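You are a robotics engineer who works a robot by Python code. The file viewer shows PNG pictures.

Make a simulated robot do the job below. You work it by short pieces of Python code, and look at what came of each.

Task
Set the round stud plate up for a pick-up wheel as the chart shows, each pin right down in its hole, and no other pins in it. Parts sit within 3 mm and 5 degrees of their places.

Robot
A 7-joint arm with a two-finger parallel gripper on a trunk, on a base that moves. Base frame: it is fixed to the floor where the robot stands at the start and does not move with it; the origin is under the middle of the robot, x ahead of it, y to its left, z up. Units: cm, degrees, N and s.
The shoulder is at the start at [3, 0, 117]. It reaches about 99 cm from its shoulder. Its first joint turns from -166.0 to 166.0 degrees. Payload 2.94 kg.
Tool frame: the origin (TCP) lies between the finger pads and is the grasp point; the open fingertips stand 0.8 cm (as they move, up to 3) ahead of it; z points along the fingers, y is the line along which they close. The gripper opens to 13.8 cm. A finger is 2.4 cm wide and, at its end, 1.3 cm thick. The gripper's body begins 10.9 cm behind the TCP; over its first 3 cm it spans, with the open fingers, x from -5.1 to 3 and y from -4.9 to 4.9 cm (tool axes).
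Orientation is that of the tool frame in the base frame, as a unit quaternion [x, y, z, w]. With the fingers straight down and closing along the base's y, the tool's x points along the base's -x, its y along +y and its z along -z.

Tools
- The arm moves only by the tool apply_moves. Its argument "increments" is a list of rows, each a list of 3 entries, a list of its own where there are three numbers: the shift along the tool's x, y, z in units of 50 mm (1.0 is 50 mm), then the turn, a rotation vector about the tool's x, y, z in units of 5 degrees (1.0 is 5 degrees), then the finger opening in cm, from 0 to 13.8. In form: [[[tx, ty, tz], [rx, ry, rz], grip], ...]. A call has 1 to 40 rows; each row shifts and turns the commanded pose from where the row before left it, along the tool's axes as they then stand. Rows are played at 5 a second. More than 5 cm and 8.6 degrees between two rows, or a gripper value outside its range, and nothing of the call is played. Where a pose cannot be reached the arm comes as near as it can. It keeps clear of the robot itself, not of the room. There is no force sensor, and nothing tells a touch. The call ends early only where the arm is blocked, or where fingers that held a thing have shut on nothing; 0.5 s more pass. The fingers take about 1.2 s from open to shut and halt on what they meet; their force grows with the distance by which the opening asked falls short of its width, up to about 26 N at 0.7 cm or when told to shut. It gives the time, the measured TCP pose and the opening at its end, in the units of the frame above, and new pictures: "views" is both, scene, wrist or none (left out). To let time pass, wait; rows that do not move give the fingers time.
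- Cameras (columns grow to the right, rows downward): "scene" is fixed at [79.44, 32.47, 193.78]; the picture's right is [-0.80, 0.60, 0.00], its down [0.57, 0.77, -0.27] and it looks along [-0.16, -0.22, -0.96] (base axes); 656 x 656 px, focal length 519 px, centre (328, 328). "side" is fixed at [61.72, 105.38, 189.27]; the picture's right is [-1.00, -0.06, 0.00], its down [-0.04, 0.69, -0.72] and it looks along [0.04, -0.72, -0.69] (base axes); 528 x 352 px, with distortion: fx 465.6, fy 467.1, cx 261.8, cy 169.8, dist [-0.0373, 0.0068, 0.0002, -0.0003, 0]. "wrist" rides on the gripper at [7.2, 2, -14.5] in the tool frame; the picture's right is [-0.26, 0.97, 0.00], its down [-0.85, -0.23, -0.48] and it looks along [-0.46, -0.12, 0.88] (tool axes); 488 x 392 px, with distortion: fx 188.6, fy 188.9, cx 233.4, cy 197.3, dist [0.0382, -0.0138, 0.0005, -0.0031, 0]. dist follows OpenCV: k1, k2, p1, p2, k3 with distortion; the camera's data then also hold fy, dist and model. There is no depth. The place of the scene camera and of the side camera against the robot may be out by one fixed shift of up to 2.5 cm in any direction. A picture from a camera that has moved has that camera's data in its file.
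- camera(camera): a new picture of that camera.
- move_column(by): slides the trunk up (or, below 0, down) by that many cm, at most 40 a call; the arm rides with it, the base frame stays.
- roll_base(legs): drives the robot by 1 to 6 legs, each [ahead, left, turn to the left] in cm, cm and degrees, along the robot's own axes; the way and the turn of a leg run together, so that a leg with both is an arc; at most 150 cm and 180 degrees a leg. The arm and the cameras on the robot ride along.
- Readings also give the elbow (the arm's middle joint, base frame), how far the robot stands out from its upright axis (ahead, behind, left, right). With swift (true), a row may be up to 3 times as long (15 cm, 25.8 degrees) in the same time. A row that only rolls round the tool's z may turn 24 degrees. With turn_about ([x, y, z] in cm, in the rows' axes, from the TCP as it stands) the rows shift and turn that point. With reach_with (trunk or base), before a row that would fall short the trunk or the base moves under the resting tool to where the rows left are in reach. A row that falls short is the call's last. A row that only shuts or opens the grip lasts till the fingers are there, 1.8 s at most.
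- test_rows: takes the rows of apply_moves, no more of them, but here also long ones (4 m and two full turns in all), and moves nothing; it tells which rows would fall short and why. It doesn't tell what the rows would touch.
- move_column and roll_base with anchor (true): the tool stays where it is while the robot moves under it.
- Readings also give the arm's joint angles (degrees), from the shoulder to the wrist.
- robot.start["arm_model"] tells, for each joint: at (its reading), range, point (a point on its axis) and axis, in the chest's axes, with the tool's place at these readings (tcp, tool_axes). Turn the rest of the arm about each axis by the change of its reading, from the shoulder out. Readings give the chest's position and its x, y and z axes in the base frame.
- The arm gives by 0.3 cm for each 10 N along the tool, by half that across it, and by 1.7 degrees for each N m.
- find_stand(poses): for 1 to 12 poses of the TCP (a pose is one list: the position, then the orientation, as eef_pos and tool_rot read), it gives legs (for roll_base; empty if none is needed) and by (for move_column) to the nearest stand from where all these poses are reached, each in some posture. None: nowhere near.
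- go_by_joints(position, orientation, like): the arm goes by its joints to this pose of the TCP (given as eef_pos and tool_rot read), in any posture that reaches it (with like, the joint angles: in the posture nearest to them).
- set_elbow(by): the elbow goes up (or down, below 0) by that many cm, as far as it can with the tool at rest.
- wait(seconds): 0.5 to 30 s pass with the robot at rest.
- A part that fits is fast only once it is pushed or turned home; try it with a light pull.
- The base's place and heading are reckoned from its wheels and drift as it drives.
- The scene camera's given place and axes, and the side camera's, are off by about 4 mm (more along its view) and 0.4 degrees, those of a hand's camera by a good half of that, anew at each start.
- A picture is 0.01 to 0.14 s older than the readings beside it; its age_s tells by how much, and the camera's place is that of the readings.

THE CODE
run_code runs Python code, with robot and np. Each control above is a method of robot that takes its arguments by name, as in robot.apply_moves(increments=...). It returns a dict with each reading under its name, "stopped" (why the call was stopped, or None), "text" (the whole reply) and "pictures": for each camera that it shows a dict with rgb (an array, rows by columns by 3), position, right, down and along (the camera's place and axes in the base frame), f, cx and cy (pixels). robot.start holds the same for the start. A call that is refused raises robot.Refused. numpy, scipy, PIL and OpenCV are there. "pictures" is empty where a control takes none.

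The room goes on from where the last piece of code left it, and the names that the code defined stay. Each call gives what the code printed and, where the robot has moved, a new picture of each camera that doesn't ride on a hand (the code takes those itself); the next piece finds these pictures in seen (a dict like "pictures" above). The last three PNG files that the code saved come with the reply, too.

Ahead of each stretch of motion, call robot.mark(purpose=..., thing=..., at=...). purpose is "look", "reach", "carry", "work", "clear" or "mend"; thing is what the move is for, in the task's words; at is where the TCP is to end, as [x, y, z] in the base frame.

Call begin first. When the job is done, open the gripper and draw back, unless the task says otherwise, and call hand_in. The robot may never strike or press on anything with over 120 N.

Request:
begin()

```text
The code runs in /workdir/runs/start0.
t: 0.0
eef_pos: [40.6, -11.75, 118.02]
tool_rot: [-0.001, 1.0, 0.0, -0.001]
grip_width: 13.78
joint angles: [-32.6, 4.0, -52.2, 105.7, 3.3, 71.9, -20.6]
elbow: [8.14, 0.2, 152.82]
trunk travel left (down, up): [-39.1, 6.3]
robot x, y, heading: [-0.15, -0.14, 0.1]
stands out: [45.6, 28.3, 28.3, 28.3]
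chest position: [0.05, 0.03, 117.07]
chest axes: [[1.0, 0.0, 0.0], [0.0, 1.0, 0.0], [0.0, 0.0, 1.0]]
at 0 s; pictures: scene, side
```

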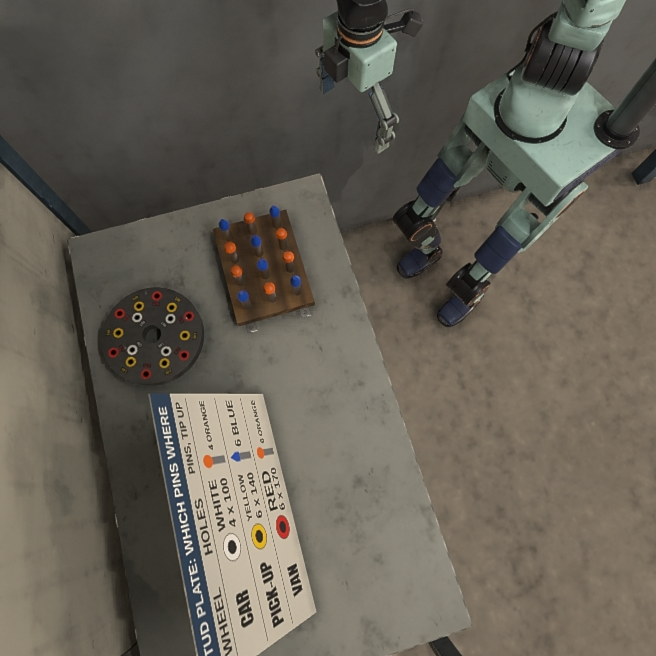

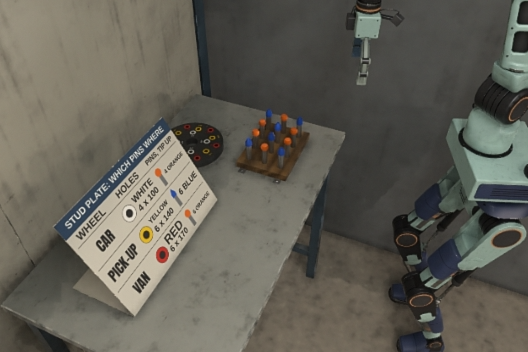

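```python
import numpy as np, cv2
from PIL import Image
print(robot.start.keys())
for k,v in robot.start.items():
    if k!='pictures': print(k, v)
for k,p in robot.start['pictures'].items():
    print(k,{a:b for a,b in p.items() if a!='rgb'})
def crop(img,x0,y0,x1,y1,s,name):
    c=cv2.resize(img[y0:y1,x0:x1],None,fx=s,fy=s,interpolation=cv2.INTER_CUBIC)
    Image.fromarray(c).save(name)
P=robot.start['pictures']
crop(P['scene']['rgb'],80,180,340,400,4,'a.png')
crop(P['side']['rgb'],150,90,330,200,6,'b.png')
w=robot.camera(camera='wrist')
print(w['text'])
print({a:b for a,b in w['pictures']['wrist'].items() if a!='rgb'})
crop(w['pictures']['wrist']['rgb'],0,0,488,392,2,'c.png')
```

```text
dict_keys(['stopped', 'text', 't', 'eef_pos', 'tool_rot', 'grip_width', 'joint angles', 'elbow', 'trunk travel left (down, up)', 'robot x, y, heading', 'stands out', 'chest position', 'chest axes', 'pictures', 'arm_model'])
stopped None
text t: 0.0
eef_pos: [40.6, -11.75, 118.02]
tool_rot: [-0.001, 1.0, 0.0, -0.001]
grip_width: 13.78
joint angles: [-32.6, 4.0, -52.2, 105.7, 3.3, 71.9, -20.6]
elbow: [8.14, 0.2, 152.82]
trunk travel left (down, up): [-39.1, 6.3]
robot x, y, heading: [-0.15, -0.14, 0.1]
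stands out: [45.6, 28.3, 28.3, 28.3]
chest position: [0.05, 0.03, 117.07]
chest axes: [[1.0, 0.0, 0.0], [0.0, 1.0, 0.0], [0.0, 0.0, 1.0]]
t 0.0
eef_pos [40.6, -11.75, 118.02]
tool_rot [-0.001, 1.0, 0.0, -0.001]
grip_width 13.78
joint angles [-32.6, 4.0, -52.2, 105.7, 3.3, 71.9, -20.6]
elbow [8.14, 0.2, 152.82]
trunk travel left (down, up) [-39.1, 6.3]
robot x, y, heading [-0.15, -0.14, 0.1]
stands out [45.6, 28.3, 28.3, 28.3]
chest position [0.05, 0.03, 117.07]
chest axes [[1.0, 0.0, 0.0], [0.0, 1.0, 0.0], [0.0, 0.0, 1.0]]
arm_model {'at': [-32.55, 3.96, -52.19, 105.71, 3.28, 71.85, -20.6], 'range': [[-164.0, 164.0], [-84.0, 118.0], [-147.0, 147.0], [2.0, 147.0], [-164.0, 164.0], [-115.0, 115.0], [-172.0, 172.0]], 'point': [[3.0, 0.0, -14.0], [3.0, 0.0, 0.0], [3.63, 0.4, 10.77], [8.31, 0.18, 35.77], [19.34, -3.75, 35.53], [40.51, -11.71, 28.13], [40.52, -11.71, 21.13]], 'axis': [[0.0, 0.0, -1.0], [-0.5381, 0.8429, 0.0], [0.0582, 0.0371, 0.9976], [0.3345, 0.9408, -0.0545], [0.8897, -0.3343, -0.3109], [0.3517, 0.9361, -0.0001], [0.0006, -0.0003, -1.0]], 'slides': [False, False, False, False, False, False, False], 'tcp': [40.53, -11.72, 0.93], 'tool_axes': [[-1.0, -0.0001, -0.0006], [-0.0001, 1.0, -0.0003], [0.0006, -0.0003, -1.0]]}
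scene {'position': array([ 79.44,  32.47, 193.78]), 'right': array([-0.803 ,  0.5959,  0.    ]), 'down': array([ 0.5732,  0.7724, -0.2737]), 'along': array([-0.1631, -0.2198, -0.9618]), 'f': 519.1, 'cx': 328.0, 'cy': 328.0, 'age_s': 0.063}
wrist {'position': array([ 33.29,  -9.77, 132.52]), 'right': array([ 0.2615,  0.9652, -0.002 ]), 'down': array([ 0.8487, -0.229 ,  0.4767]), 'along': array([ 0.4596, -0.1262, -0.8791]), 'f': 188.6, 'cx': 233.4, 'cy': 197.3, 'fy': 188.9, 'dist': array([ 0.0382, -0.0138,  0.0005, -0.0031,  0.    ]), 'model': 'radial', 'age_s': 0.026}
side {'position': array([ 61.72, 105.38, 189.27]), 'right': array([-0.9984, -0.0569,  0.    ]), 'down': array([-0.0393,  0.689 , -0.7237]), 'along': array([ 0.0412, -0.7225, -0.6901]), 'f': 465.6, 'cx': 261.8, 'cy': 169.8, 'fy': 467.1, 'dist': array([-0.0373,  0.0068,  0.0002, -0.0003,  0.    ]), 'model': 'radial', 'age_s': 0.047}
taken
{'position': array([ 33.29,  -9.77, 132.52]), 'right': array([ 0.2615,  0.9652, -0.002 ]), 'down': array([ 0.8487, -0.229 ,  0.4767]), 'along': array([ 0.4596, -0.1262, -0.8791]), 'f': 188.6, 'cx': 233.4, 'cy': 197.3, 'fy': 188.9, 'dist': array([ 0.0382, -0.0138,  0.0005, -0.0031,  0.    ]), 'model': 'radial', 'age_s': 0.026}
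at 0 s; pictures: a.png, b.png, c.png
```

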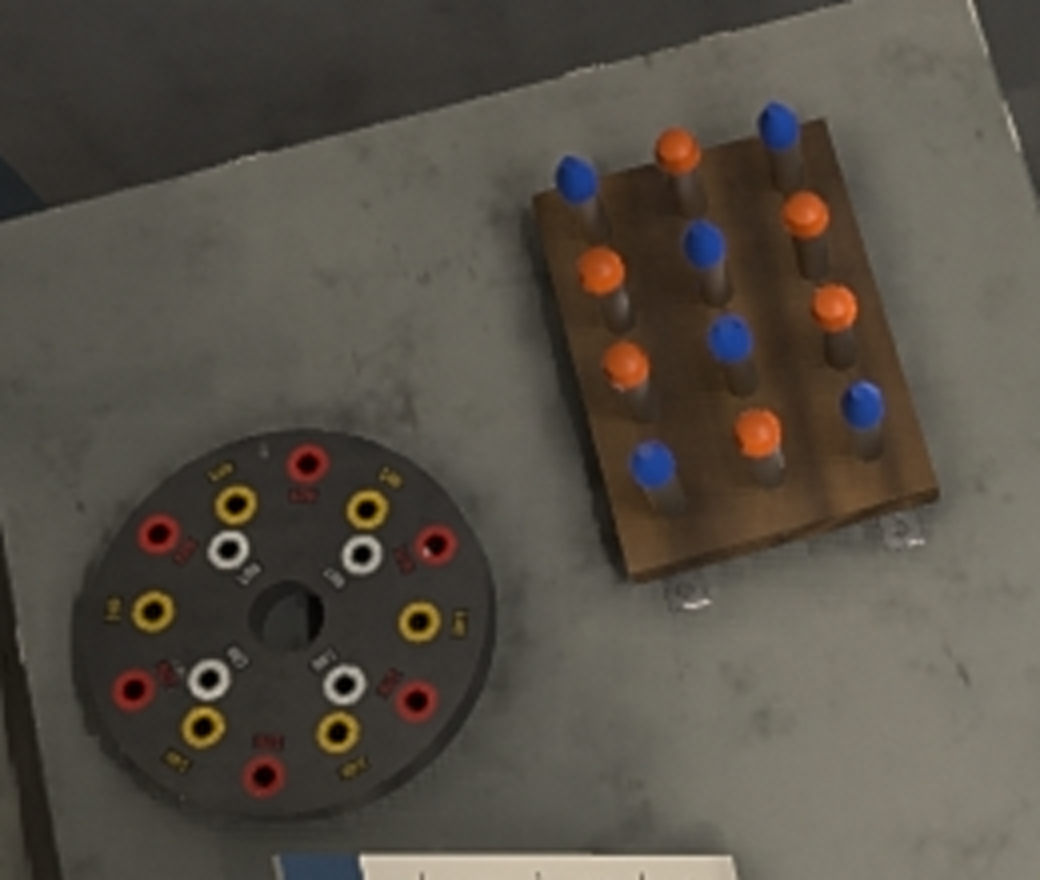

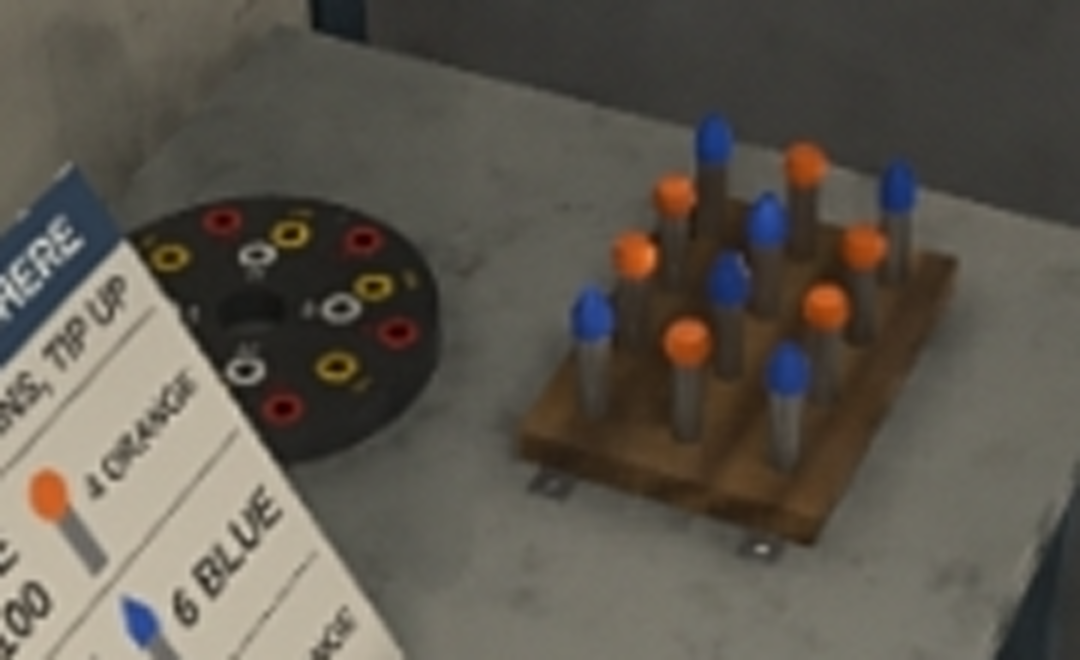

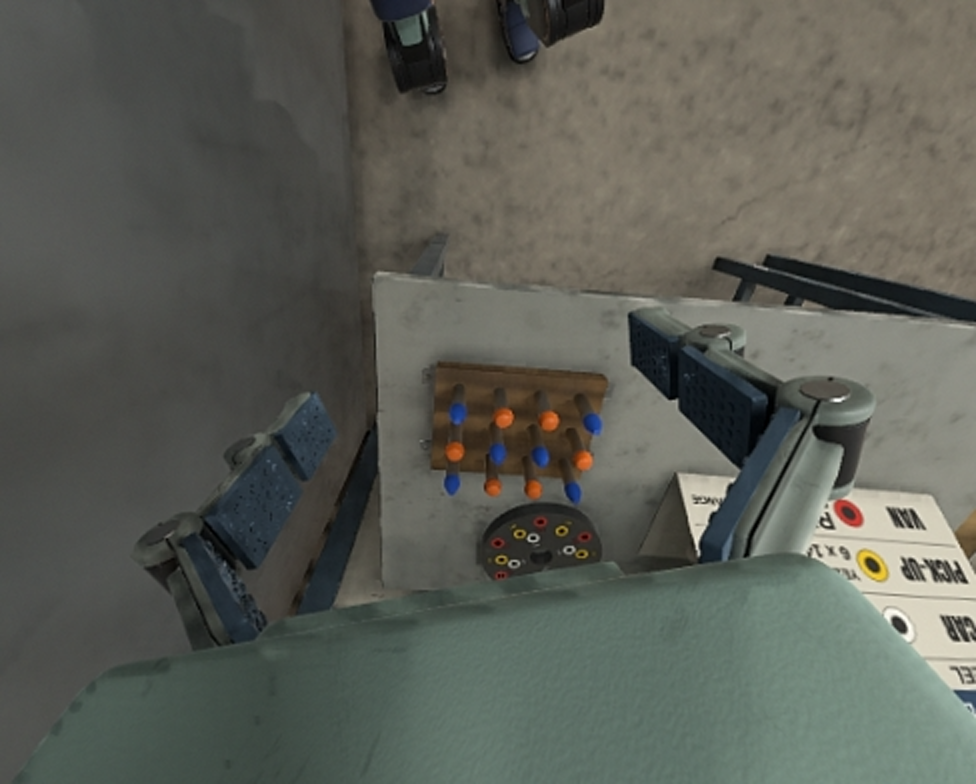

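```python
from scipy.spatial.transform import Rotation as Rot
from scipy.optimize import least_squares
def camK(p):
    K=np.array([[p['f'],0,p['cx']],[0,p.get('fy',p['f']),p['cy']],[0,0,1.]])
    d=np.array(p.get('dist',np.zeros(5)),float)
    R=np.array([p['right'],p['down'],p['along']],float)
    u,s,vt=np.linalg.svd(R); R=u@vt
    return K,d,R,np.array(p['position'],float)
def ray(p,uv):
    K,d,R,c=camK(p)
    n=cv2.undistortPoints(np.array([[uv]],float),K,d)[0,0]
    v=R.T@np.array([n[0],n[1],1.]); return c,v/np.linalg.norm(v)
def proj(p,X):
    K,d,R,c=camK(p)
    X=np.atleast_2d(np.array(X,float))
    Y=(X-c)@R.T
    uv,_=cv2.projectPoints(Y,np.zeros(3),np.zeros(3),K,d)
    return uv[:,0]
def tri(rs):
    A=np.zeros((3,3));b=np.zeros(3)
    for c,v in rs:
        M=np.eye(3)-np.outer(v,v);A+=M;b+=M@c
    X=np.linalg.solve(A,b)
    return X,[np.linalg.norm(np.cross(X-c,v)) for c,v in rs]
def onz(p,uv,z):
    c,v=ray(p,uv); return c+v*(z-c[2])/v[2]
def avg(cam,n=8):
    ps=[robot.camera(camera=cam)['pictures'][cam] for i in range(n)]
    p=dict(ps[-1]); p['rgbf']=np.mean([q['rgb'].astype(float) for q in ps],0); p['rgb']=np.clip(p['rgbf']+.5,0,255).astype(np.uint8)
    return p
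S0=avg('scene');D0=avg('side');W0=avg('wrist')
print(np.std(S0['rgbf']-P['scene']['rgb']))
def blobs(img,kind,roi=None,amin=5):
    hsv=cv2.cvtColor(img,cv2.COLOR_RGB2HSV).astype(int)
    h,s,v=hsv[...,0],hsv[...,1],hsv[...,2]
    m={'blue':(h>105)&(h<125)&(s>150)&(v>60),'orange':(h>4)&(h<15)&(s>170)&(v>130),'yellow':(h>17)&(h<32)&(s>130)&(v>90),'red':((h<4)|(h>172))&(s>130)&(v>70)}[kind]
    if roi is not None:
        mm=np.zeros_like(m);mm[roi[1]:roi[3],roi[0]:roi[2]]=1;m&=mm
    n,l,st,c=cv2.connectedComponentsWithStats(m.astype(np.uint8))
    return [(np.round(c[i],2),st[i,4]) for i in range(1,n) if st[i,4]>=amin]
for nm,p,roi in [('scene',S0,(80,180,340,390)),('side',D0,(170,90,330,175)),('wrist',W0,(200,170,320,295))]:
    for k in ['blue','orange','yellow']:
        print(nm,k,[(list(a),int(b)) for a,b in blobs(p['rgb'],k,roi)])
c=np.rot90(S0['rgb'][380:656,130:330],-1)
crop(np.ascontiguousarray(c),0,0,276,200,4,'a.png')
crop(D0['rgb'],40,110,230,325,4,'b.png')
crop(W0['rgb'],200,170,320,300,8,'c.png')
```

```text
0.8106792781921873
scene blue [([np.float64(274.24), np.float64(211.48)], 62), ([np.float64(223.45), np.float64(224.68)], 65), ([np.float64(255.47), np.float64(240.76)], 62), ([np.float64(262.12), np.float64(264.66)], 67), ([np.float64(295.25), np.float64(281.25)], 57), ([np.float64(243.02), np.float64(296.27)], 62)]
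scene orange [([np.float64(249.57), np.float64(217.22)], 67), ([np.float64(281.65), np.float64(233.05)], 82), ([np.float64(230.32), np.float64(247.34)], 85), ([np.float64(288.36), np.float64(256.12)], 83), ([np.float64(236.4), np.float64(270.8)], 80), ([np.float64(269.27), np.float64(287.75)], 93)]
scene yellow [([np.float64(138.53), np.float64(305.91)], 57), ([np.float64(171.56), np.float64(306.89)], 55), ([np.float64(117.75), np.float64(332.42)], 55), ([np.float64(184.53), np.float64(334.98)], 57), ([np.float64(130.44), np.float64(361.27)], 62), ([np.float64(164.03), np.float64(362.56)], 64)]
side blue [([np.float64(268.26), np.float64(113.15)], 27), ([np.float64(299.18), np.float64(121.21)], 28), ([np.float64(277.36), np.float64(126.64)], 28), ([np.float64(270.77), np.float64(136.54)], 26), ([np.float64(248.1), np.float64(142.17)], 29), ([np.float64(280.85), np.float64(151.52)], 27)]
side orange [([np.float64(283.91), np.float64(116.91)], 22), ([np.float64(262.25), np.float64(121.95)], 20), ([np.float64(255.54), np.float64(132.29)], 28), ([np.float64(293.82), np.float64(130.36)], 28), ([np.float64(287.47), np.float64(140.34)], 32), ([np.float64(263.91), np.float64(146.39)], 33)]
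side yellow [([np.float64(197.33), np.float64(128.22)], 9), ([np.float64(176.67), np.float64(132.5)], 6), ([np.float64(211.88), np.float64(137.12)], 8), ([np.float64(205.9), np.float64(150.4)], 10)]
wrist blue [([np.float64(228.44), np.float64(206.0)], 50), ([np.float64(295.94), np.float64(211.24)], 54), ([np.float64(248.3), np.float64(226.09)], 47), ([np.float64(269.83), np.float64(227.64)], 47), ([np.float64(225.5), np.float64(241.57)], 46), ([np.float64(286.27), np.float64(245.8)], 49)]
wrist orange [([np.float64(251.77), np.float64(208.67)], 61), ([np.float64(274.59), np.float64(210.1)], 63), ([np.float64(227.36), np.float64(225.55)], 56), ([np.float64(291.17), np.float64(229.89)], 46), ([np.float64(246.41), np.float64(243.69)], 32), ([np.float64(266.82), np.float64(244.4)], 40)]
wrist yellow [([np.float64(280.88), np.float64(264.12)], 8), ([np.float64(259.14), np.float64(267.14)], 7)]
at 0 s; pictures: a.png, b.png, c.png
```

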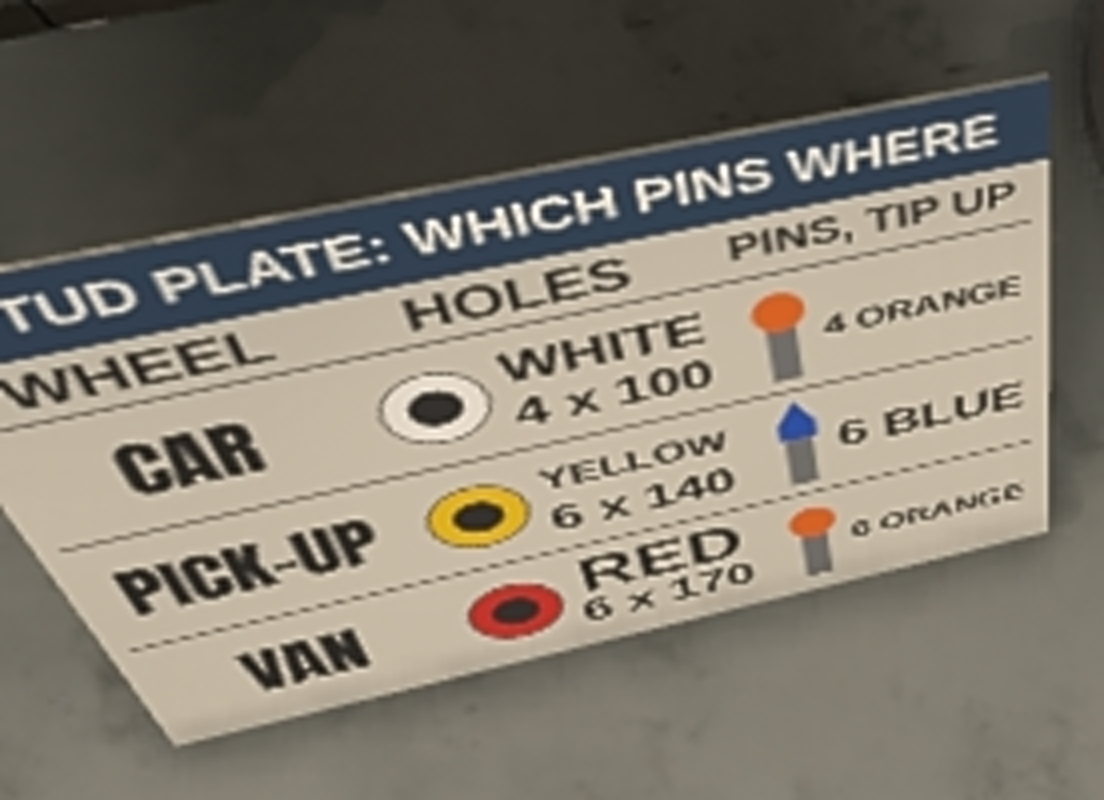

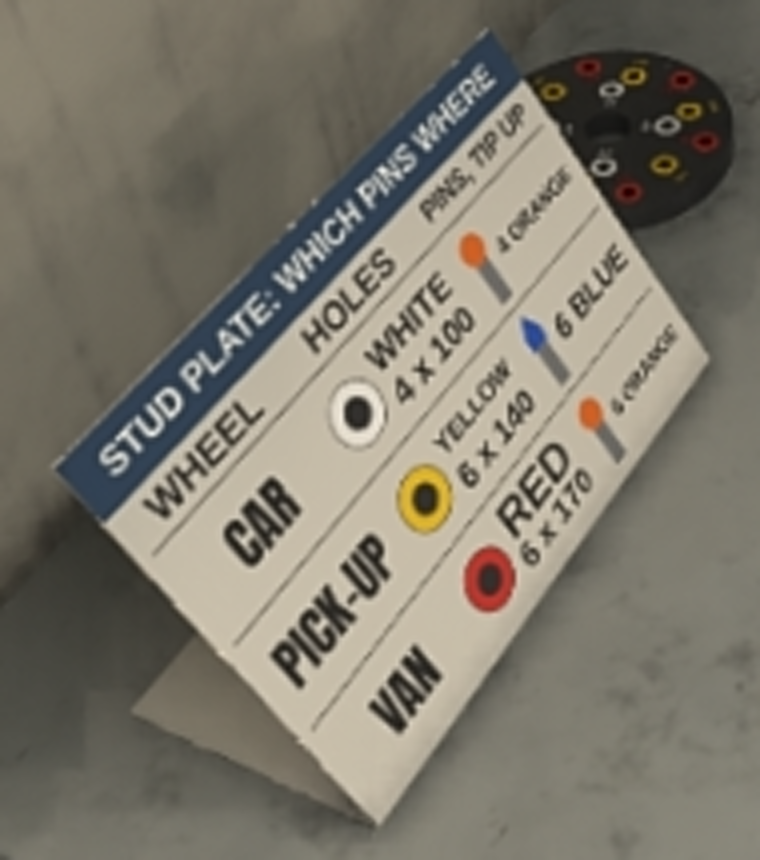

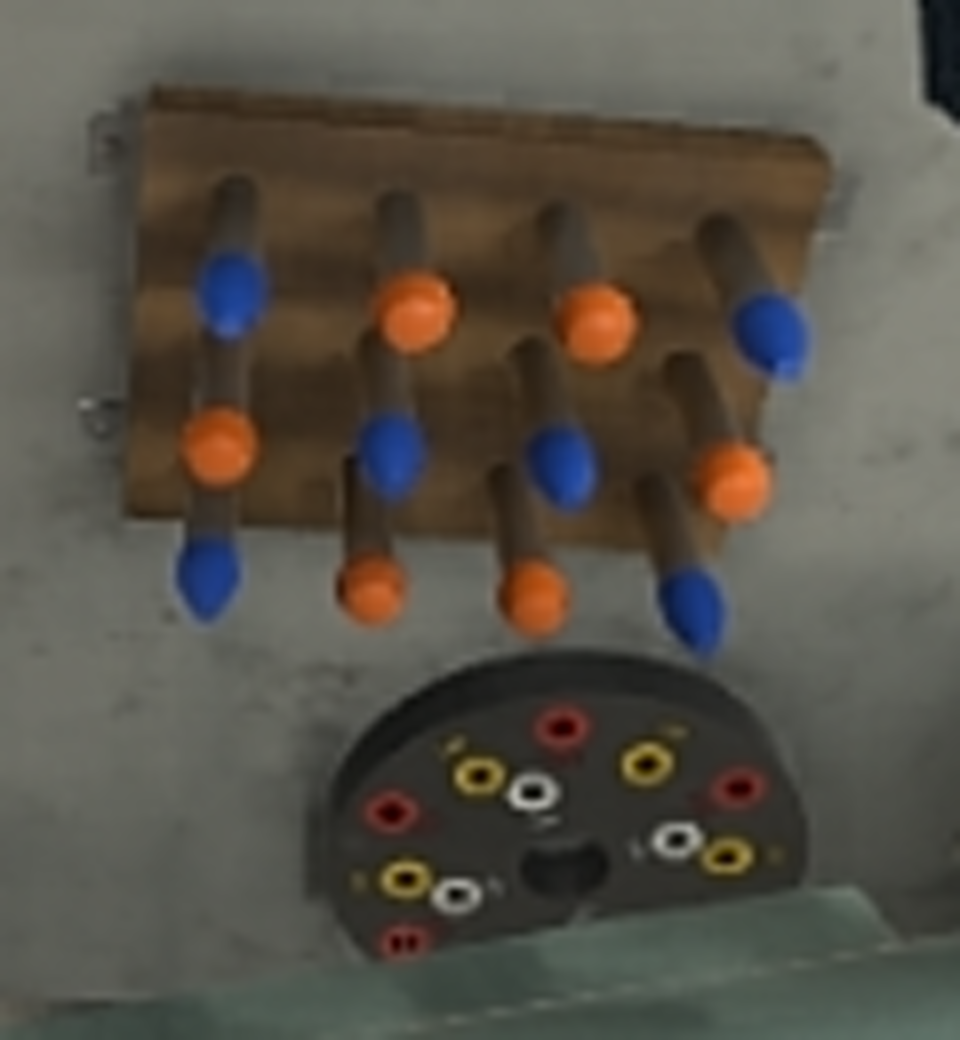

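```python
np.set_printoptions(precision=2,suppress=True,linewidth=160)
sc={(0,0):(274.24,211.48),(1,0):(249.57,217.22),(2,0):(223.45,224.68),(0,1):(281.65,233.05),(1,1):(255.47,240.76),(2,1):(230.32,247.34),(0,2):(288.36,256.12),(1,2):(262.12,264.66),(2,2):(236.4,270.8),(0,3):(295.25,281.25),(1,3):(269.27,287.75),(2,3):(243.02,296.27)}
sd={(0,0):(299.18,121.21),(1,0):(283.91,116.91),(2,0):(268.26,113.15),(0,1):(293.82,130.36),(1,1):(277.36,126.64),(2,1):(262.25,121.95),(0,2):(287.47,140.34),(1,2):(270.77,136.54),(2,2):(255.54,132.29),(0,3):(280.85,151.52),(1,3):(263.91,146.39),(2,3):(248.1,142.17)}
wr={(0,0):(228.44,206),(0,1):(251.77,208.67),(0,2):(274.59,210.1),(0,3):(295.94,211.24),(1,0):(227.36,225.55),(1,1):(248.3,226.09),(1,2):(269.83,227.64),(1,3):(291.17,229.89),(2,0):(225.5,241.57),(2,1):(246.41,243.69),(2,2):(266.82,244.4),(2,3):(286.27,245.8)}
for k in sorted(sc):
    a,ea=tri([ray(S0,sc[k]),ray(D0,sd[k])]); b,eb=tri([ray(S0,sc[k]),ray(D0,sd[k]),ray(W0,wr[k])])
    print(k,a,np.array(ea),b,np.array(eb))
ys=[(138.53,305.91),(171.56,306.89),(184.53,334.98),(164.03,362.56),(130.44,361.27),(117.75,332.42)]
for s_,d_ in [(ys[0],(197.9,128.6)),(ys[1],(211.88,137.3)),(ys[2],(205.9,150.6)),(ys[5],(177.6,132.5))]:
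    print(tri([ray(S0,s_),ray(D0,d_)]))
for z in (76,78,80,82):
    Y=np.array([onz(S0,u,z) for u in ys]);print(z,Y.mean(0),np.linalg.norm(Y-Y.mean(0),axis=1))
print('table corners',tri([ray(S0,(321,174)),ray(D0,(345,131))]),tri([ray(S0,(69,237)),ray(D0,(196,94))]))
print('chart',tri([ray(S0,(149,394)),ray(D0,(162,117.5))]),tri([ray(S0,(263,394)),ray(D0,(217,199))]),tri([ray(S0,(316,611)),ray(D0,(134,316))]))
print('rack',tri([ray(S0,(314,302)),ray(D0,(286,176))]),tri([ray(S0,(236,323)),ray(D0,(236,161))]),tri([ray(S0,(286,210)),ray(D0,(309.5,132.5))]))
```

```text
(0, 0) [ 56.39 -17.7   94.52] [0.06 0.06] [ 56.09 -17.63  94.07] [0.37 0.48 0.82]
(0, 1) [ 58.1  -12.54  94.73] [0.02 0.02] [ 57.87 -12.31  94.55] [0.37 0.37 0.72]
(0, 2) [60.04 -7.42 94.76] [0.01 0.01] [59.76 -7.17 94.56] [0.4  0.43 0.8 ]
(0, 3) [62.03 -2.14 94.6 ] [0.05 0.05] [61.72 -2.11 94.13] [0.33 0.47 0.76]
(1, 0) [ 61.44 -19.62  94.65] [0. 0.] [ 61.23 -19.39  94.39] [0.37 0.39 0.74]
(1, 1) [ 63.47 -14.46  94.5 ] [0.01 0.01] [ 63.19 -14.39  94.02] [0.35 0.51 0.83]
(1, 2) [65.41 -9.16 94.6 ] [0.02 0.02] [65.12 -9.14 94.04] [0.34 0.53 0.84]
(1, 3) [67.23 -4.02 94.85] [0.07 0.07] [66.95 -3.98 94.33] [0.28 0.53 0.79]
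(2, 0) [ 66.79 -21.52  94.54] [0.02 0.02] [ 66.57 -21.48  94.01] [0.34 0.5  0.83]
(2, 1) [ 68.53 -16.17  94.87] [0.03 0.03] [ 68.32 -16.1   94.42] [0.32 0.45 0.75]
(2, 2) [ 70.41 -11.28  94.39] [0.01 0.01] [ 70.19 -10.95  94.21] [0.43 0.4  0.81]
(2, 3) [72.41 -5.71 94.83] [0.05 0.05] [72.17 -5.84 94.11] [0.27 0.53 0.75]
(array([ 91.12, -19.8 ,  88.18]), [np.float64(0.05705288009202005), np.float64(0.05705288009204544)])
(array([ 85.6 , -15.38,  88.2 ]), [np.float64(0.018166056213642295), np.float64(0.01816605621367699)])
(array([86.67, -8.44, 88.24]), [np.float64(0.0507014471867913), np.float64(0.0507014471868396)])
(array([ 97.73, -17.33,  88.16]), [np.float64(0.008437081711470954), np.float64(0.008437081711482919)])
76 [ 93.69 -18.1   76.  ] [7.8  7.88 7.87 7.81 7.83 7.9 ]
78 [ 93.45 -17.24  78.  ] [7.66 7.75 7.74 7.68 7.69 7.77]
80 [ 93.21 -16.38  80.  ] [7.53 7.61 7.61 7.55 7.56 7.63]
82 [ 92.97 -15.53  82.  ] [7.4  7.48 7.47 7.41 7.43 7.5 ]
table corners (array([ 40.03, -23.2 ,  86.65]), [np.float64(0.18748740464491293), np.float64(0.18748740464491617)]) (array([ 95.93, -45.11,  85.06]), [np.float64(0.18422075052049622), np.float64(0.18422075052049836)])
chart (array([ 94.68,   5.68, 112.19]), [np.float64(0.04386753180275656), np.float64(0.04386753180276259)]) (array([80.54, 11.39, 86.71]), [np.float64(0.012701023624608525), np.float64(0.01270102362461499)]) (array([95.71, 50.58, 86.59]), [np.float64(0.0667333263354111), np.float64(0.06673332633539165)])
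rack (array([60.27,  1.79, 88.  ]), [np.float64(0.18574416514142622), np.float64(0.18574416514141195)]) (array([76.41, -4.3 , 87.92]), [np.float64(0.12785302337132703), np.float64(0.1278530233713091)]) (array([ 52.57, -19.53,  88.4 ]), [np.float64(0.11266353077447643), np.float64(0.11266353077448717)])
at 0 s; pictures: none, as the robot has not moved
```

```python
keys=sorted(sc)
Xs=np.array([tri([ray(S0,sc[k]),ray(D0,sd[k])])[0] for k in keys])
Yw=[(259.6,266.5),(280.4,265.0),(290.4,276.6),(250.3,279.3)]
Ys=np.array([onz(S0,ys[i],88.2) for i in (1,2,3,0)])
f=lambda d:(proj(W0,np.vstack([Xs,Ys])+d)-np.array([wr[k] for k in keys]+Yw)).ravel()
r=least_squares(f,np.zeros(3));print('shift',r.x,np.std(r.fun)); dsh=r.x
print('edge',[onz(S0,u,86.3)+dsh for u in [(321,174),(470,625),(69,237),(135,645)]])
print('wall base',[onz(S0,u,0)+dsh for u in [(345,236),(400,218),(645,138)]],[onz(W0,u,0) for u in [(174,20),(179,150)]], [onz(D0,u,0) for u in [(320,262),(380,280)]])
print('feet',[onz(S0,u,4)+dsh for u in [(400,272),(440,322)]])
print('knee',tri([ray(S0,(415,220)),ray(D0,(408,240))]),tri([ray(S0,(470,290)),ray(D0,(449,280))]))
print('pelvis',tri([ray(S0,(470,97)),ray(D0,(453,120))]),tri([ray(S0,(547,182)),ray(D0,(476,178))]))
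print('leg foot',onz(D0,(312,277),0),onz(W0,(220,119),0),onz(W0,(360,131),0),onz(W0,(384,130),0))
crop(S0['rgb'],300,0,656,356,3,'a.png')
crop(D0['rgb'],250,0,528,352,3,'b.png')
def toolR(yaw,tilt):
    return Rot.from_euler('z',yaw,degrees=True)*Rot.from_euler('y',180-tilt,degrees=True)
for tilt in (0,20,30,40):
    q=list(toolR(-20,tilt).as_quat())
    print(tilt,robot.find_stand(poses=[[99,-10,96]+q,[98,-17,96]+q,[98,-17,108]+q,[56,-17.5,95]+q,[62,-2,95]+q])['text'])
```

```text
shift [-0.46  0.61 -1.17] 0.5040013886333717
edge [array([ 39.65, -22.69,  85.13]), array([73.72, 70.09, 85.13]), array([ 95.11, -43.67,  85.13]), array([125.2 ,  35.96,  85.13])]
wall base [array([ 17.25, -38.46,  -1.17]), array([ -5.91, -31.41,  -1.17]), array([-115.17,    1.91,   -1.17])] [array([ -6.8 , -30.97,   0.  ]), array([ 56.37, -55.68,   0.  ])] [array([ 40.9 , -29.41,   0.  ]), array([ 12.79, -20.66,   0.  ])]
feet [array([ 10.52, -11.8 ,   2.83]), array([11.09, 13.25,  2.83])]
knee (array([  8.02, -15.82,  37.45]), [np.float64(0.5637178089335659), np.float64(0.56371780893355)]) (array([ 9.15, 14.99, 52.55]), [np.float64(6.020197732092979), np.float64(6.020197732092966)])
pelvis (array([  9.51, -11.38, 101.95]), [np.float64(0.16365200037225974), np.float64(0.16365200037225863)]) (array([  8.96,  12.78, 100.56]), [np.float64(0.5000772216818664), np.float64(0.5000772216818605)])
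leg foot [ 44.98 -20.61   0.  ] [ 44.58 -22.04   0.  ] [76.25 65.59  0.  ] [79.79 80.67  0.  ]
0 legs: [[60.0, 7.5, 0.0], [0.0, 0.0, 15.0]]
by: -30.0
20 legs: [[60.0, 7.5, 0.0], [0.0, 0.0, 15.0]]
by: -30.0
30 legs: [[60.0, 15.0, 0.0]]
by: -30.0
40 legs: [[45.0, 30.0, 0.0], [0.0, 0.0, -15.0]]
by: -10.0
at 0 s; pictures: scene, side, a.png, b.png
```

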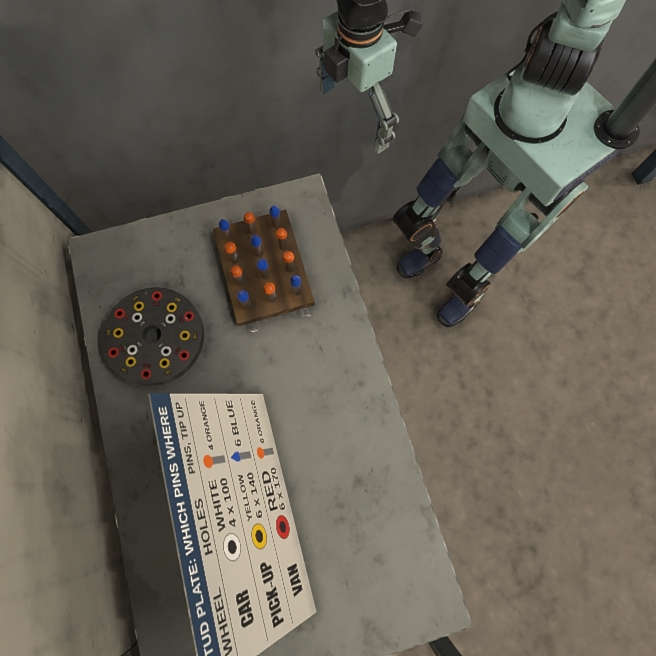

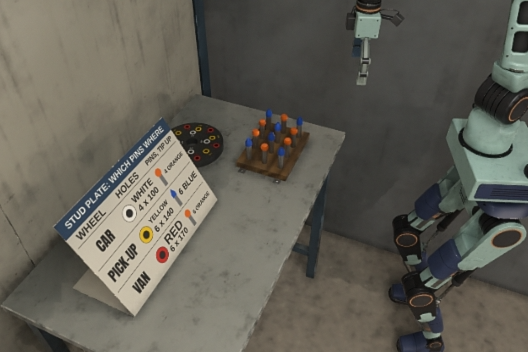

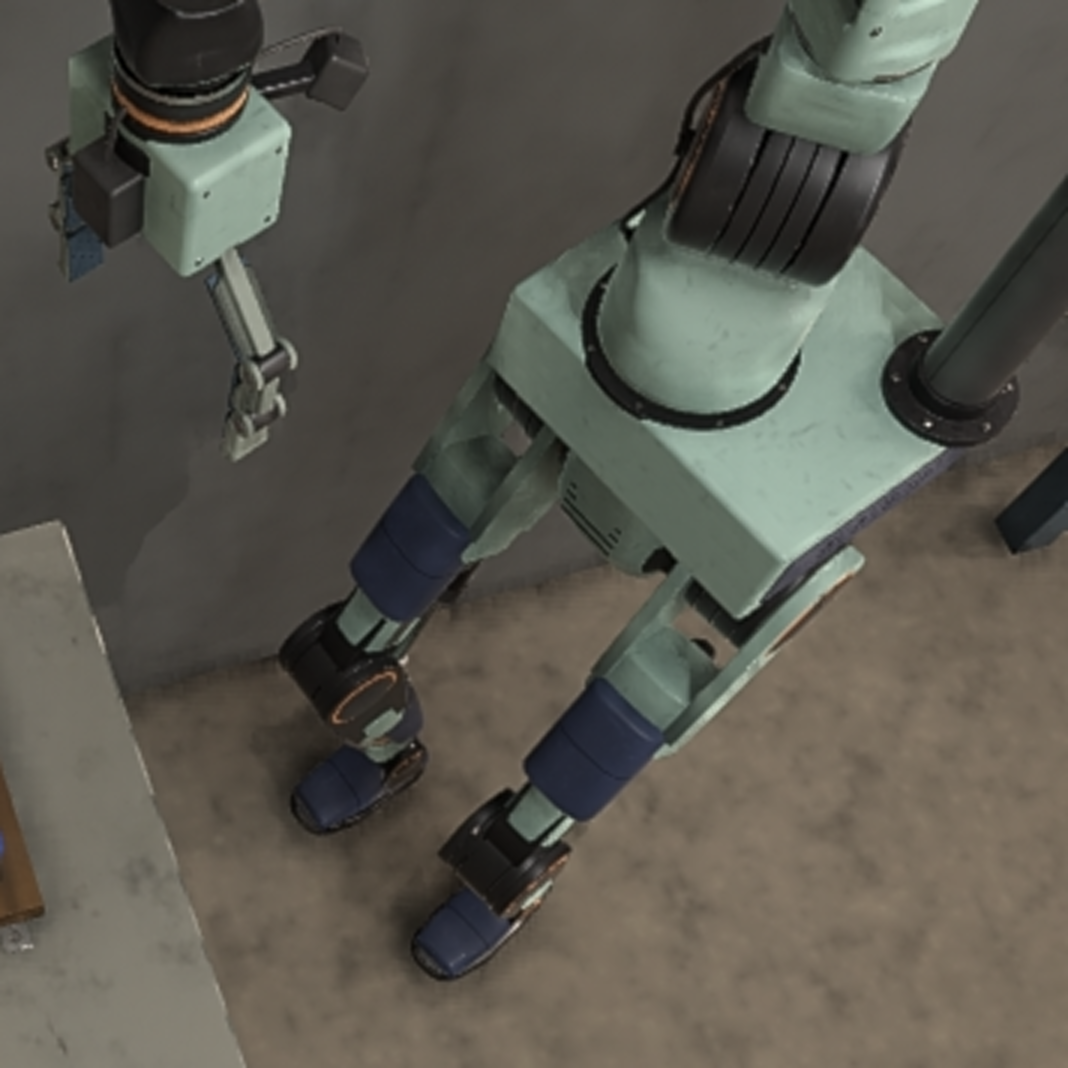

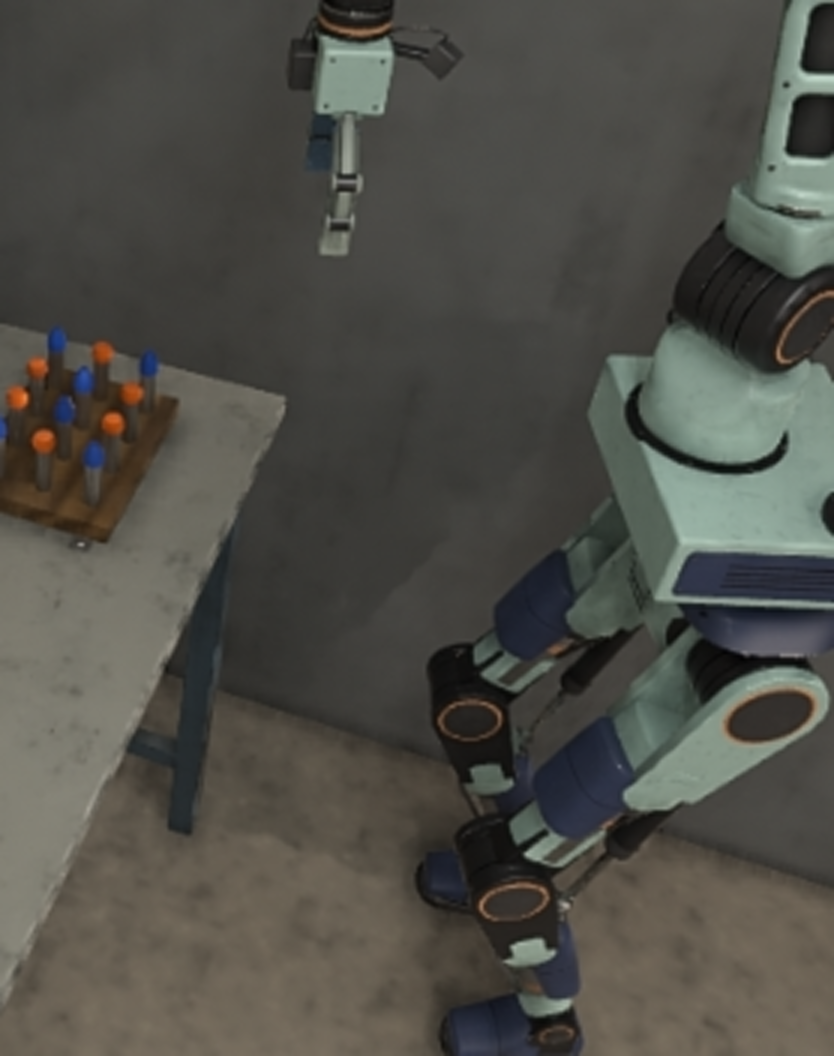

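```python
AM=robot.start['arm_model']
at=np.array(AM['at']);pts=np.array(AM['point']);axs=np.array(AM['axis']);rng=np.array(AM['range'])
def fk(q):
    R=np.eye(3);t=np.zeros(3);J=[]
    for i in range(7):
        J.append(R@pts[i]+t)
        Ri=Rot.from_rotvec(axs[i]/np.linalg.norm(axs[i])*np.radians(q[i]-at[i])).as_matrix()
        t=R@(pts[i]-Ri@pts[i])+t;R=R@Ri
    return R@np.array(AM['tcp'])+t,R@np.array(AM['tool_axes']).T,np.array(J)
def ik(p,Rm,q0):
    def f(q):
        a,b,_=fk(q);return np.r_[a-p,30*Rot.from_matrix(b@Rm.T).as_rotvec(),0.002*(q-q0)]
    r=least_squares(f,np.clip(q0,rng[:,0]+.1,rng[:,1]-.1),bounds=(rng[:,0],rng[:,1]));return r.x,np.linalg.norm(r.fun[:6])
TH=-20.2
U=np.array([np.cos(np.radians(TH)),np.sin(np.radians(TH)),0]);V=np.array([-U[1],U[0],0]);Z=np.array([0,0,1.])
uvz=lambda X:np.array(X)@np.array([U,V,Z]).T
pins0={k:Xs[i]+dsh for i,k in enumerate(keys)}
holes0=np.array([onz(S0,u,88.2)+dsh for u in ys])
print({k:uvz(v) for k,v in pins0.items()});print(uvz(holes0))
for tilt,su,sv in [(30,18,16),(25,20,16),(20,22,16),(25,20,24)]:
    print(tilt,su,sv)
    q=at.copy()
    for X in [pins0[(0,0)],pins0[(0,3)],pins0[(0,3)]+12*Z,holes0[5]+6.5*Z,holes0[5]+18*Z,holes0[4]+6.5*Z]:
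        q,e=ik(uvz(X)-[su,sv,117],toolR(0,tilt).as_matrix(),q);print('  ',uvz(X),q.round(0),round(e,2))
```

```text
{(0, 0): array([58.39,  3.28, 93.36]), (0, 1): array([58.22,  8.71, 93.57]), (0, 2): array([58.27, 14.18, 93.59]), (0, 3): array([58.32, 19.82, 93.44]), (1, 0): array([63.79,  3.22, 93.48]), (1, 1): array([63.92,  8.76, 93.34]), (1, 2): array([63.91, 14.4 , 93.43]), (1, 3): array([63.85, 19.86, 93.68]), (2, 0): array([69.47,  3.28, 93.38]), (2, 1): array([69.26,  8.91, 93.7 ]), (2, 2): array([69.33, 14.14, 93.22]), (2, 3): array([69.29, 20.05, 93.66])}
[[91.76 13.34 87.03]
 [85.02 15.55 87.03]
 [83.66 22.44 87.03]
 [88.98 27.05 87.03]
 [95.62 24.82 87.03]
 [97.06 17.92 87.03]]
30 18 16
   [58.39  3.28 93.36] [ -36.   49.  -72.  147.  112.   58. -120.] 0.0
   [58.32 19.82 93.44] [ -64.   31.  -59.  147.  123.   23. -105.] 2.11
   [ 58.32  19.82 105.44] [ -62.  -12.  -49.  147.  126.  -19. -120.] 0.0
   [97.06 17.92 93.53] [-29.  69. -56.  69.  75.  43. -38.] 0.0
   [ 97.06  17.92 105.03] [-30.  62. -63.  65.  68.  54. -31.] 0.0
   [95.62 24.82 93.53] [-37.  69. -57.  71.  74.  42. -31.] 0.0
25 20 16
   [58.39  3.28 93.36] [ -35.   41.  -70.  146.  104.   48. -118.] 0.0
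   [58.32 19.82 93.44] [-56.  22. -50. 147. 111.  13. -98.] 1.97
   [ 58.32  19.82 105.44] [ -67.  -16.  -52.  146.  134.  -26. -128.] 0.0
   [97.06 17.92 93.53] [-30.  70. -59.  68.  73.  50. -35.] 0.0
   [ 97.06  17.92 105.03] [-31.  63. -66.  64.  67.  60. -29.] 0.0
   [95.62 24.82 93.53] [-38.  70. -61.  71.  72.  49. -29.] 0.0
20 22 16
   [58.39  3.28 93.36] [ -28.   28.  -61.  146.   92.   32. -112.] 0.01
   [58.32 19.82 93.44] [-64.  24. -59. 147.  85.  17. -71.] 1.75
   [ 58.32  19.82 105.44] [-23. -11. -13. 145. -13.  26.  21.] 0.01
   [97.06 17.92 93.53] [-1. 55.  1. 68. -2. 38.  3.] 0.0
   [ 97.06  17.92 105.03] [-1. 47.  1. 63. -2. 51.  3.] 0.0
   [95.62 24.82 93.53] [-9. 53. -1. 70. -3. 36. 11.] 0.0
25 20 24
   [58.39  3.28 93.36] [ -11.   36.  -59.  138.   95.   44. -123.] 0.0
   [58.32 19.82 93.44] [ -32.   21.  -45.  147.  106.   19. -111.] 1.92
   [ 58.32  19.82 105.44] [ 12.  -9.   2. 146.  14.  19. -22.] 0.01
   [97.06 17.92 93.53] [  3.  56.  -4.  67.  10.  32. -12.] 0.0
   [ 97.06  17.92 105.03] [  3.  48.  -5.  63.   9.  45. -10.] 0.0
   [95.62 24.82 93.53] [-5. 53. -7. 73.  9. 29. -5.] 0.0
at 0 s; pictures: none, as the robot has not moved
```

```python
tilt,su,sv=20,20,34
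q=at.copy()
for X in [pins0[(0,0)]+[-.7,0,2],pins0[(0,3)]+[-.7,0,2],pins0[(0,3)]+12*Z,holes0[5]+8.5*Z,holes0[5]+20*Z,holes0[0]+20*Z]:
    q,e=ik(uvz(X)-[su,sv,117],toolR(0,tilt).as_matrix(),q);print('  ',uvz(X),q.round(0),round(e,2))
tgt=su*U+sv*V
h=np.radians(-TH/2);leg=np.array([[np.cos(h),-np.sin(h)],[np.sin(h),np.cos(h)]])@tgt[:2]/(np.sin(h)/h)
print(tgt,leg)
robot.mark(purpose='reach',thing='blue pins in the rack',at=list(tgt+40.6*U-11.75*V+118*Z))
r=robot.roll_base(legs=[[float(leg[0]),float(leg[1]),TH]]);print(r['text'])
last=r
W1=avg('wrist',4);print({a:b for a,b in W1.items() if 'rgb' not in a})
print({a:b for a,b in r['pictures']['scene'].items() if 'rgb' not in a})
crop(W1['rgb'],0,0,488,392,2,'c.png')
```

```text
[57.74  3.04 95.36] [  20.   29.  -36.  122.   62.   37. -103.] 0.0
   [57.66 19.58 95.44] [  3.  15. -28. 142.  68.  18. -94.] 0.0
   [ 58.32  19.82 105.44] [  5.  -2. -23. 136.  18.  29. -43.] 0.0
   [97.06 17.92 95.53] [  7.  62. -16.  52.  24.  50. -25.] 0.0
   [ 97.06  17.92 107.03] [  7.  56. -18.  43.  22.  63. -22.] 0.0
   [ 91.76  13.34 107.03] [ 11.  47. -17.  60.  23.  56. -30.] 0.0
[30.51 25.    0.  ] [25.79 30.12]
t: 3.3
eef_pos: [64.14, -0.39, 117.94]
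tool_rot: [0.177, 0.984, 0.0, 0.0]
grip_width: 13.78
joint angles: [-32.6, 4.0, -52.2, 105.7, 3.3, 71.9, -20.6]
elbow: [38.02, 21.91, 152.73]
trunk travel left (down, up): [-39.1, 6.3]
robot x, y, heading: [30.41, 25.05, -20.5]
stands out: [45.6, 28.3, 28.3, 28.3]
chest position: [30.29, 24.74, 117.04]
chest axes: [[0.9372, -0.3488, 0.0002], [0.3488, 0.9372, 0.0001], [-0.0003, 0.0, 1.0]]
{'position': array([ 58.22,   3.96, 132.57]), 'right': array([ 0.58,  0.81, -0.  ]), 'down': array([ 0.71, -0.51,  0.48]), 'along': array([ 0.39, -0.28, -0.88]), 'f': 188.6, 'cx': 233.4, 'cy': 197.3, 'fy': 188.9, 'dist': array([ 0.04, -0.01,  0.  , -0.  ,  0.  ]), 'model': 'radial', 'age_s': 0.039}
{'position': array([ 79.44,  32.47, 193.78]), 'right': array([-0.8,  0.6,  0. ]), 'down': array([ 0.57,  0.77, -0.27]), 'along': array([-0.16, -0.22, -0.96]), 'f': 519.1, 'cx': 328.0, 'cy': 328.0, 'age_s': 0.076}
at 3 s; pictures: scene, side, c.png
```

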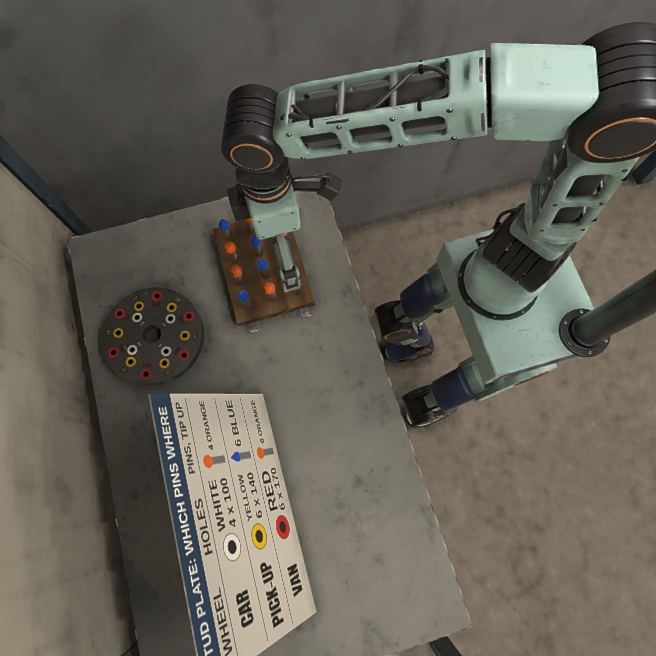

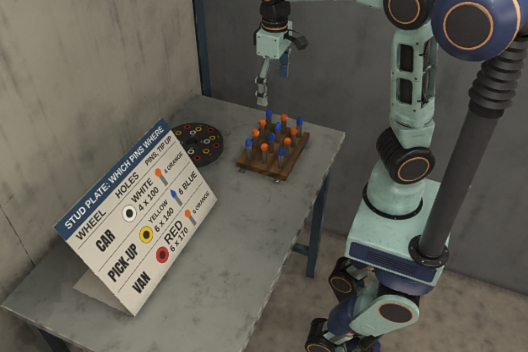

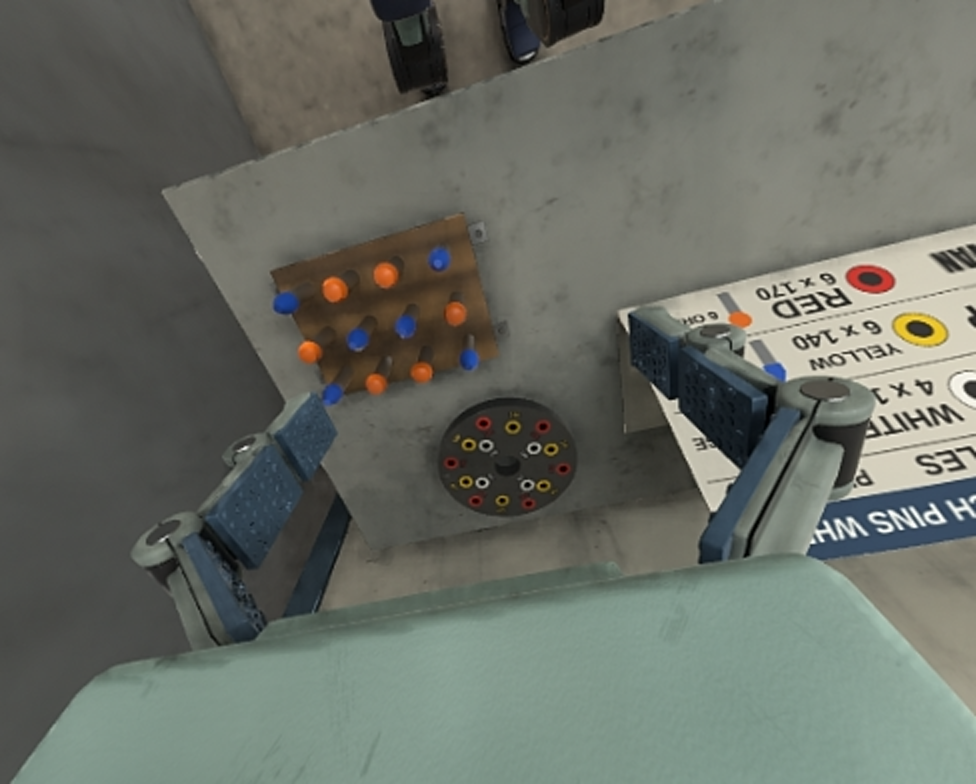

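```python
from scipy import ndimage as ndi
def samp(img,uv):
    return np.stack([ndi.map_coordinates(img[...,c],[uv[:,1],uv[:,0]],order=3,mode='nearest') for c in range(3)],-1)
def patch(p,X,e1,e2,half,n):
    g=np.linspace(-half,half,n);a,b=np.meshgrid(g,g)
    uv=proj(p,X+a.reshape(-1,1)*e1+b.reshape(-1,1)*e2)
    x0,y0=np.maximum(np.floor(uv.min(0)).astype(int)-6,0);x1,y1=np.ceil(uv.max(0)).astype(int)+7
    sub=p['rgbf'][y0:y1,x0:x1]
    if sub.size==0: return np.zeros((n,n,3)),a,b
    return samp(sub,uv-[x0,y0]).reshape(n,n,3),a,b
def find_ball(p,X):
    X=np.array(X,float)
    for it in range(3):
        v=X-p['position'];v/=np.linalg.norm(v);e1=np.cross(v,U+.01*V);e1/=np.linalg.norm(e1);e2=np.cross(v,e1)
        im,a,b=patch(p,X,e1,e2,1.9,77)
        s=im[...,0]-im[...,1]; rr=np.hypot(a,b)
        hi=np.percentile(s[rr<1.6],80);lo=np.median(s[rr>1.6])
        m=ndi.binary_fill_holes(s>(hi+lo)/2);l,n=ndi.label(m)
        if n==0: return None,0,im
        m=l==np.argmax(np.bincount(l.ravel())[1:])+1
        X=X+a[m].mean()*e1+b[m].mean()*e2
    return proj(p,X)[0],np.sqrt(m.sum()*.05**2/np.pi),im
def find_ring(p,X,kind):
    X=np.array(X,float)
    for it in range(2):
        im,a,b=patch(p,X,U,V,1.5,41)
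        s={'y':im[...,0]*.6+im[...,1]*.4-im[...,2]*.3,'r':im[...,0]-.5*im[...,1],'w':im[...,2]}[kind]
        ok=np.hypot(a,b)<1.3
        def f(x):
            rr=np.hypot(a-x[0],b-x[1]);sg=lambda t:1/(1+np.exp(-t/abs(x[7])))
            return (x[2]+(x[3]-x[2])*sg(rr-x[5])+(x[4]-x[3])*sg(rr-x[6])-s)[ok]
        r=least_squares(f,[0,0,s.min(),s.max(),np.percentile(s,20),.55,1.1,.1],bounds=([-1,-1,-200,0,-100,.3,.9,.02],[1,1,200,600,200,.8,1.3,.4]))
        X=X+r.x[0]*U+r.x[1]*V
    return proj(p,X)[0],(r.x[5],r.x[6],np.std(r.fun)/max(np.std(s[ok]),1e-6)),im
rs=[(156.6,295.6),(189,315.8),(184,354.8),(145.5,373.8),(113,352.2),(119.3,313.2)]
ws=[(136.8,317),(170,318.2),(165.8,350.6),(131.8,349.4)]
F0={}
for nm,l in (('y',ys),('r',rs),('w',ws)):
    for i,u in enumerate(l):
        uv,q,_=find_ring(S0,onz(S0,u,88.2),nm);F0[(nm,i)]=onz(S0,uv,88.2);print(nm,i,uv,np.array(q))
C=np.mean(list(F0.values()),0)
for k,v in F0.items():
    d=uvz(v-C);print(k,round(np.hypot(*d[:2]),3),round(np.degrees(np.arctan2(d[1],d[0])),2))
orange=[(1,0),(0,1),(2,1),(0,2),(2,2),(1,3)];blue=[k for k in keys if k not in orange]
for k in orange:
    X=Xs[keys.index(k)];a,ra,_=find_ball(S0,X);b,rb,_=find_ball(D0,X)
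    F0[('o',k)],e=tri([ray(S0,a),ray(D0,b)]);print(k,uvz(F0[('o',k)]),round(ra,2),round(rb,2),np.array(e))
def detect(p,F):
    o={}
    for k,X in F.items():
        uv=proj(p,X)[0];d=X-p['position']
        if d@p['along']<.5*np.linalg.norm(d) or not(8<uv[0]<480 and 8<uv[1]<384): continue
        if k[0]=='o':
            uv,q,_=find_ball(p,X)
            if uv is not None and 1.0<q<1.3:o[k]=uv
        else:
            uv,q,_=find_ring(p,X,k[0])
            if q[2]<.5:o[k]=uv
    return o
for p in (W0,W1):
    d=dsh.copy()
    for it in range(3):
        o=detect(p,{k:v+d for k,v in F0.items()})
        f=lambda d:(proj(p,np.array([F0[k] for k in o])+d)-np.array(list(o.values()))).ravel()
        r=least_squares(f,d,loss='soft_l1',f_scale=.5);d=r.x
    print(len(o),d,r.fun.std(),r.fun.reshape(-1,2).T)
d1=d
```

```text
y 0 [138.52 305.69] [0.54 1.05 0.13]
y 1 [171.28 306.93] [0.53 1.04 0.13]
y 2 [184.36 334.99] [0.54 1.04 0.11]
y 3 [163.99 362.67] [0.54 1.03 0.11]
y 4 [130.29 361.31] [0.54 1.04 0.17]
y 5 [117.83 332.39] [0.54 1.04 0.12]
r 0 [156.44 295.5 ] [0.5  1.04 0.14]
r 1 [188.5  315.72] [0.48 1.04 0.17]
r 2 [183.66 354.85] [0.5  1.03 0.11]
r 3 [145.49 373.59] [0.51 1.04 0.1 ]
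r 4 [112.98 352.02] [0.49 1.03 0.14]
r 5 [119.23 313.05] [0.5  1.03 0.11]
w 0 [136.7  316.98] [0.58 1.03 0.14]
w 1 [170.03 318.22] [0.56 1.04 0.13]
w 2 [165.69 350.74] [0.57 1.04 0.14]
w 3 [131.82 349.42] [0.56 1.05 0.15]
('y', 0) 7.023 -78.65
('y', 1) 7.033 -138.78
('y', 2) 7.043 161.34
('y', 3) 7.031 101.25
('y', 4) 7.034 41.28
('y', 5) 7.047 -18.72
('r', 0) 8.532 -108.79
('r', 1) 8.572 -168.79
('r', 2) 8.539 131.29
('r', 3) 8.536 71.22
('r', 4) 8.556 11.21
('r', 5) 8.54 -48.69
('w', 0) 5.02 -63.68
('w', 1) 5.041 -153.77
('w', 2) 5.013 116.26
('w', 3) 5.034 26.18
(1, 0) [64.49  2.76 94.53] 1.12 1.19 [0.01 0.01]
(0, 1) [58.98  8.24 94.55] 1.15 1.18 [0. 0.]
(2, 1) [69.97  8.38 94.72] 1.17 1.15 [0.04 0.04]
(0, 2) [58.93 13.83 94.74] 1.14 1.17 [0.05 0.05]
(2, 2) [69.96 13.73 94.45] 1.13 1.18 [0.04 0.04]
(1, 3) [64.47 19.43 94.79] 1.17 1.18 [0.05 0.05]
16 [-0.32  0.69 -1.25] 0.21590581938146924 [[ 0.13  0.06 -0.11 -0.15  0.08 -0.1  -0.2   0.05 -0.02 -0.12  0.34 -0.13  0.4  -0.1  -0.47  0.29]
 [ 0.09  0.1   0.05  0.06  0.11  0.05  0.01  0.07  0.1   0.09 -0.5  -0.32 -0.1   0.21 -0.41  0.34]]
22 [-0.53  0.3  -1.07] 0.15370372592131826 [[ 0.17  0.08 -0.08 -0.09  0.1   0.23  0.14 -0.12 -0.13 -0.03  0.1   0.24  0.12 -0.01 -0.07  0.06  0.12 -0.27  0.32 -0.12 -0.47 -0.09]
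 [ 0.08  0.13 -0.02 -0.16 -0.1   0.05  0.09 -0.03 -0.11 -0.12 -0.02  0.14  0.03  0.   -0.07 -0.03  0.19  0.14  0.08 -0.09 -0.38  0.11]]
at 3 s; pictures: none, as the robot has not moved
```

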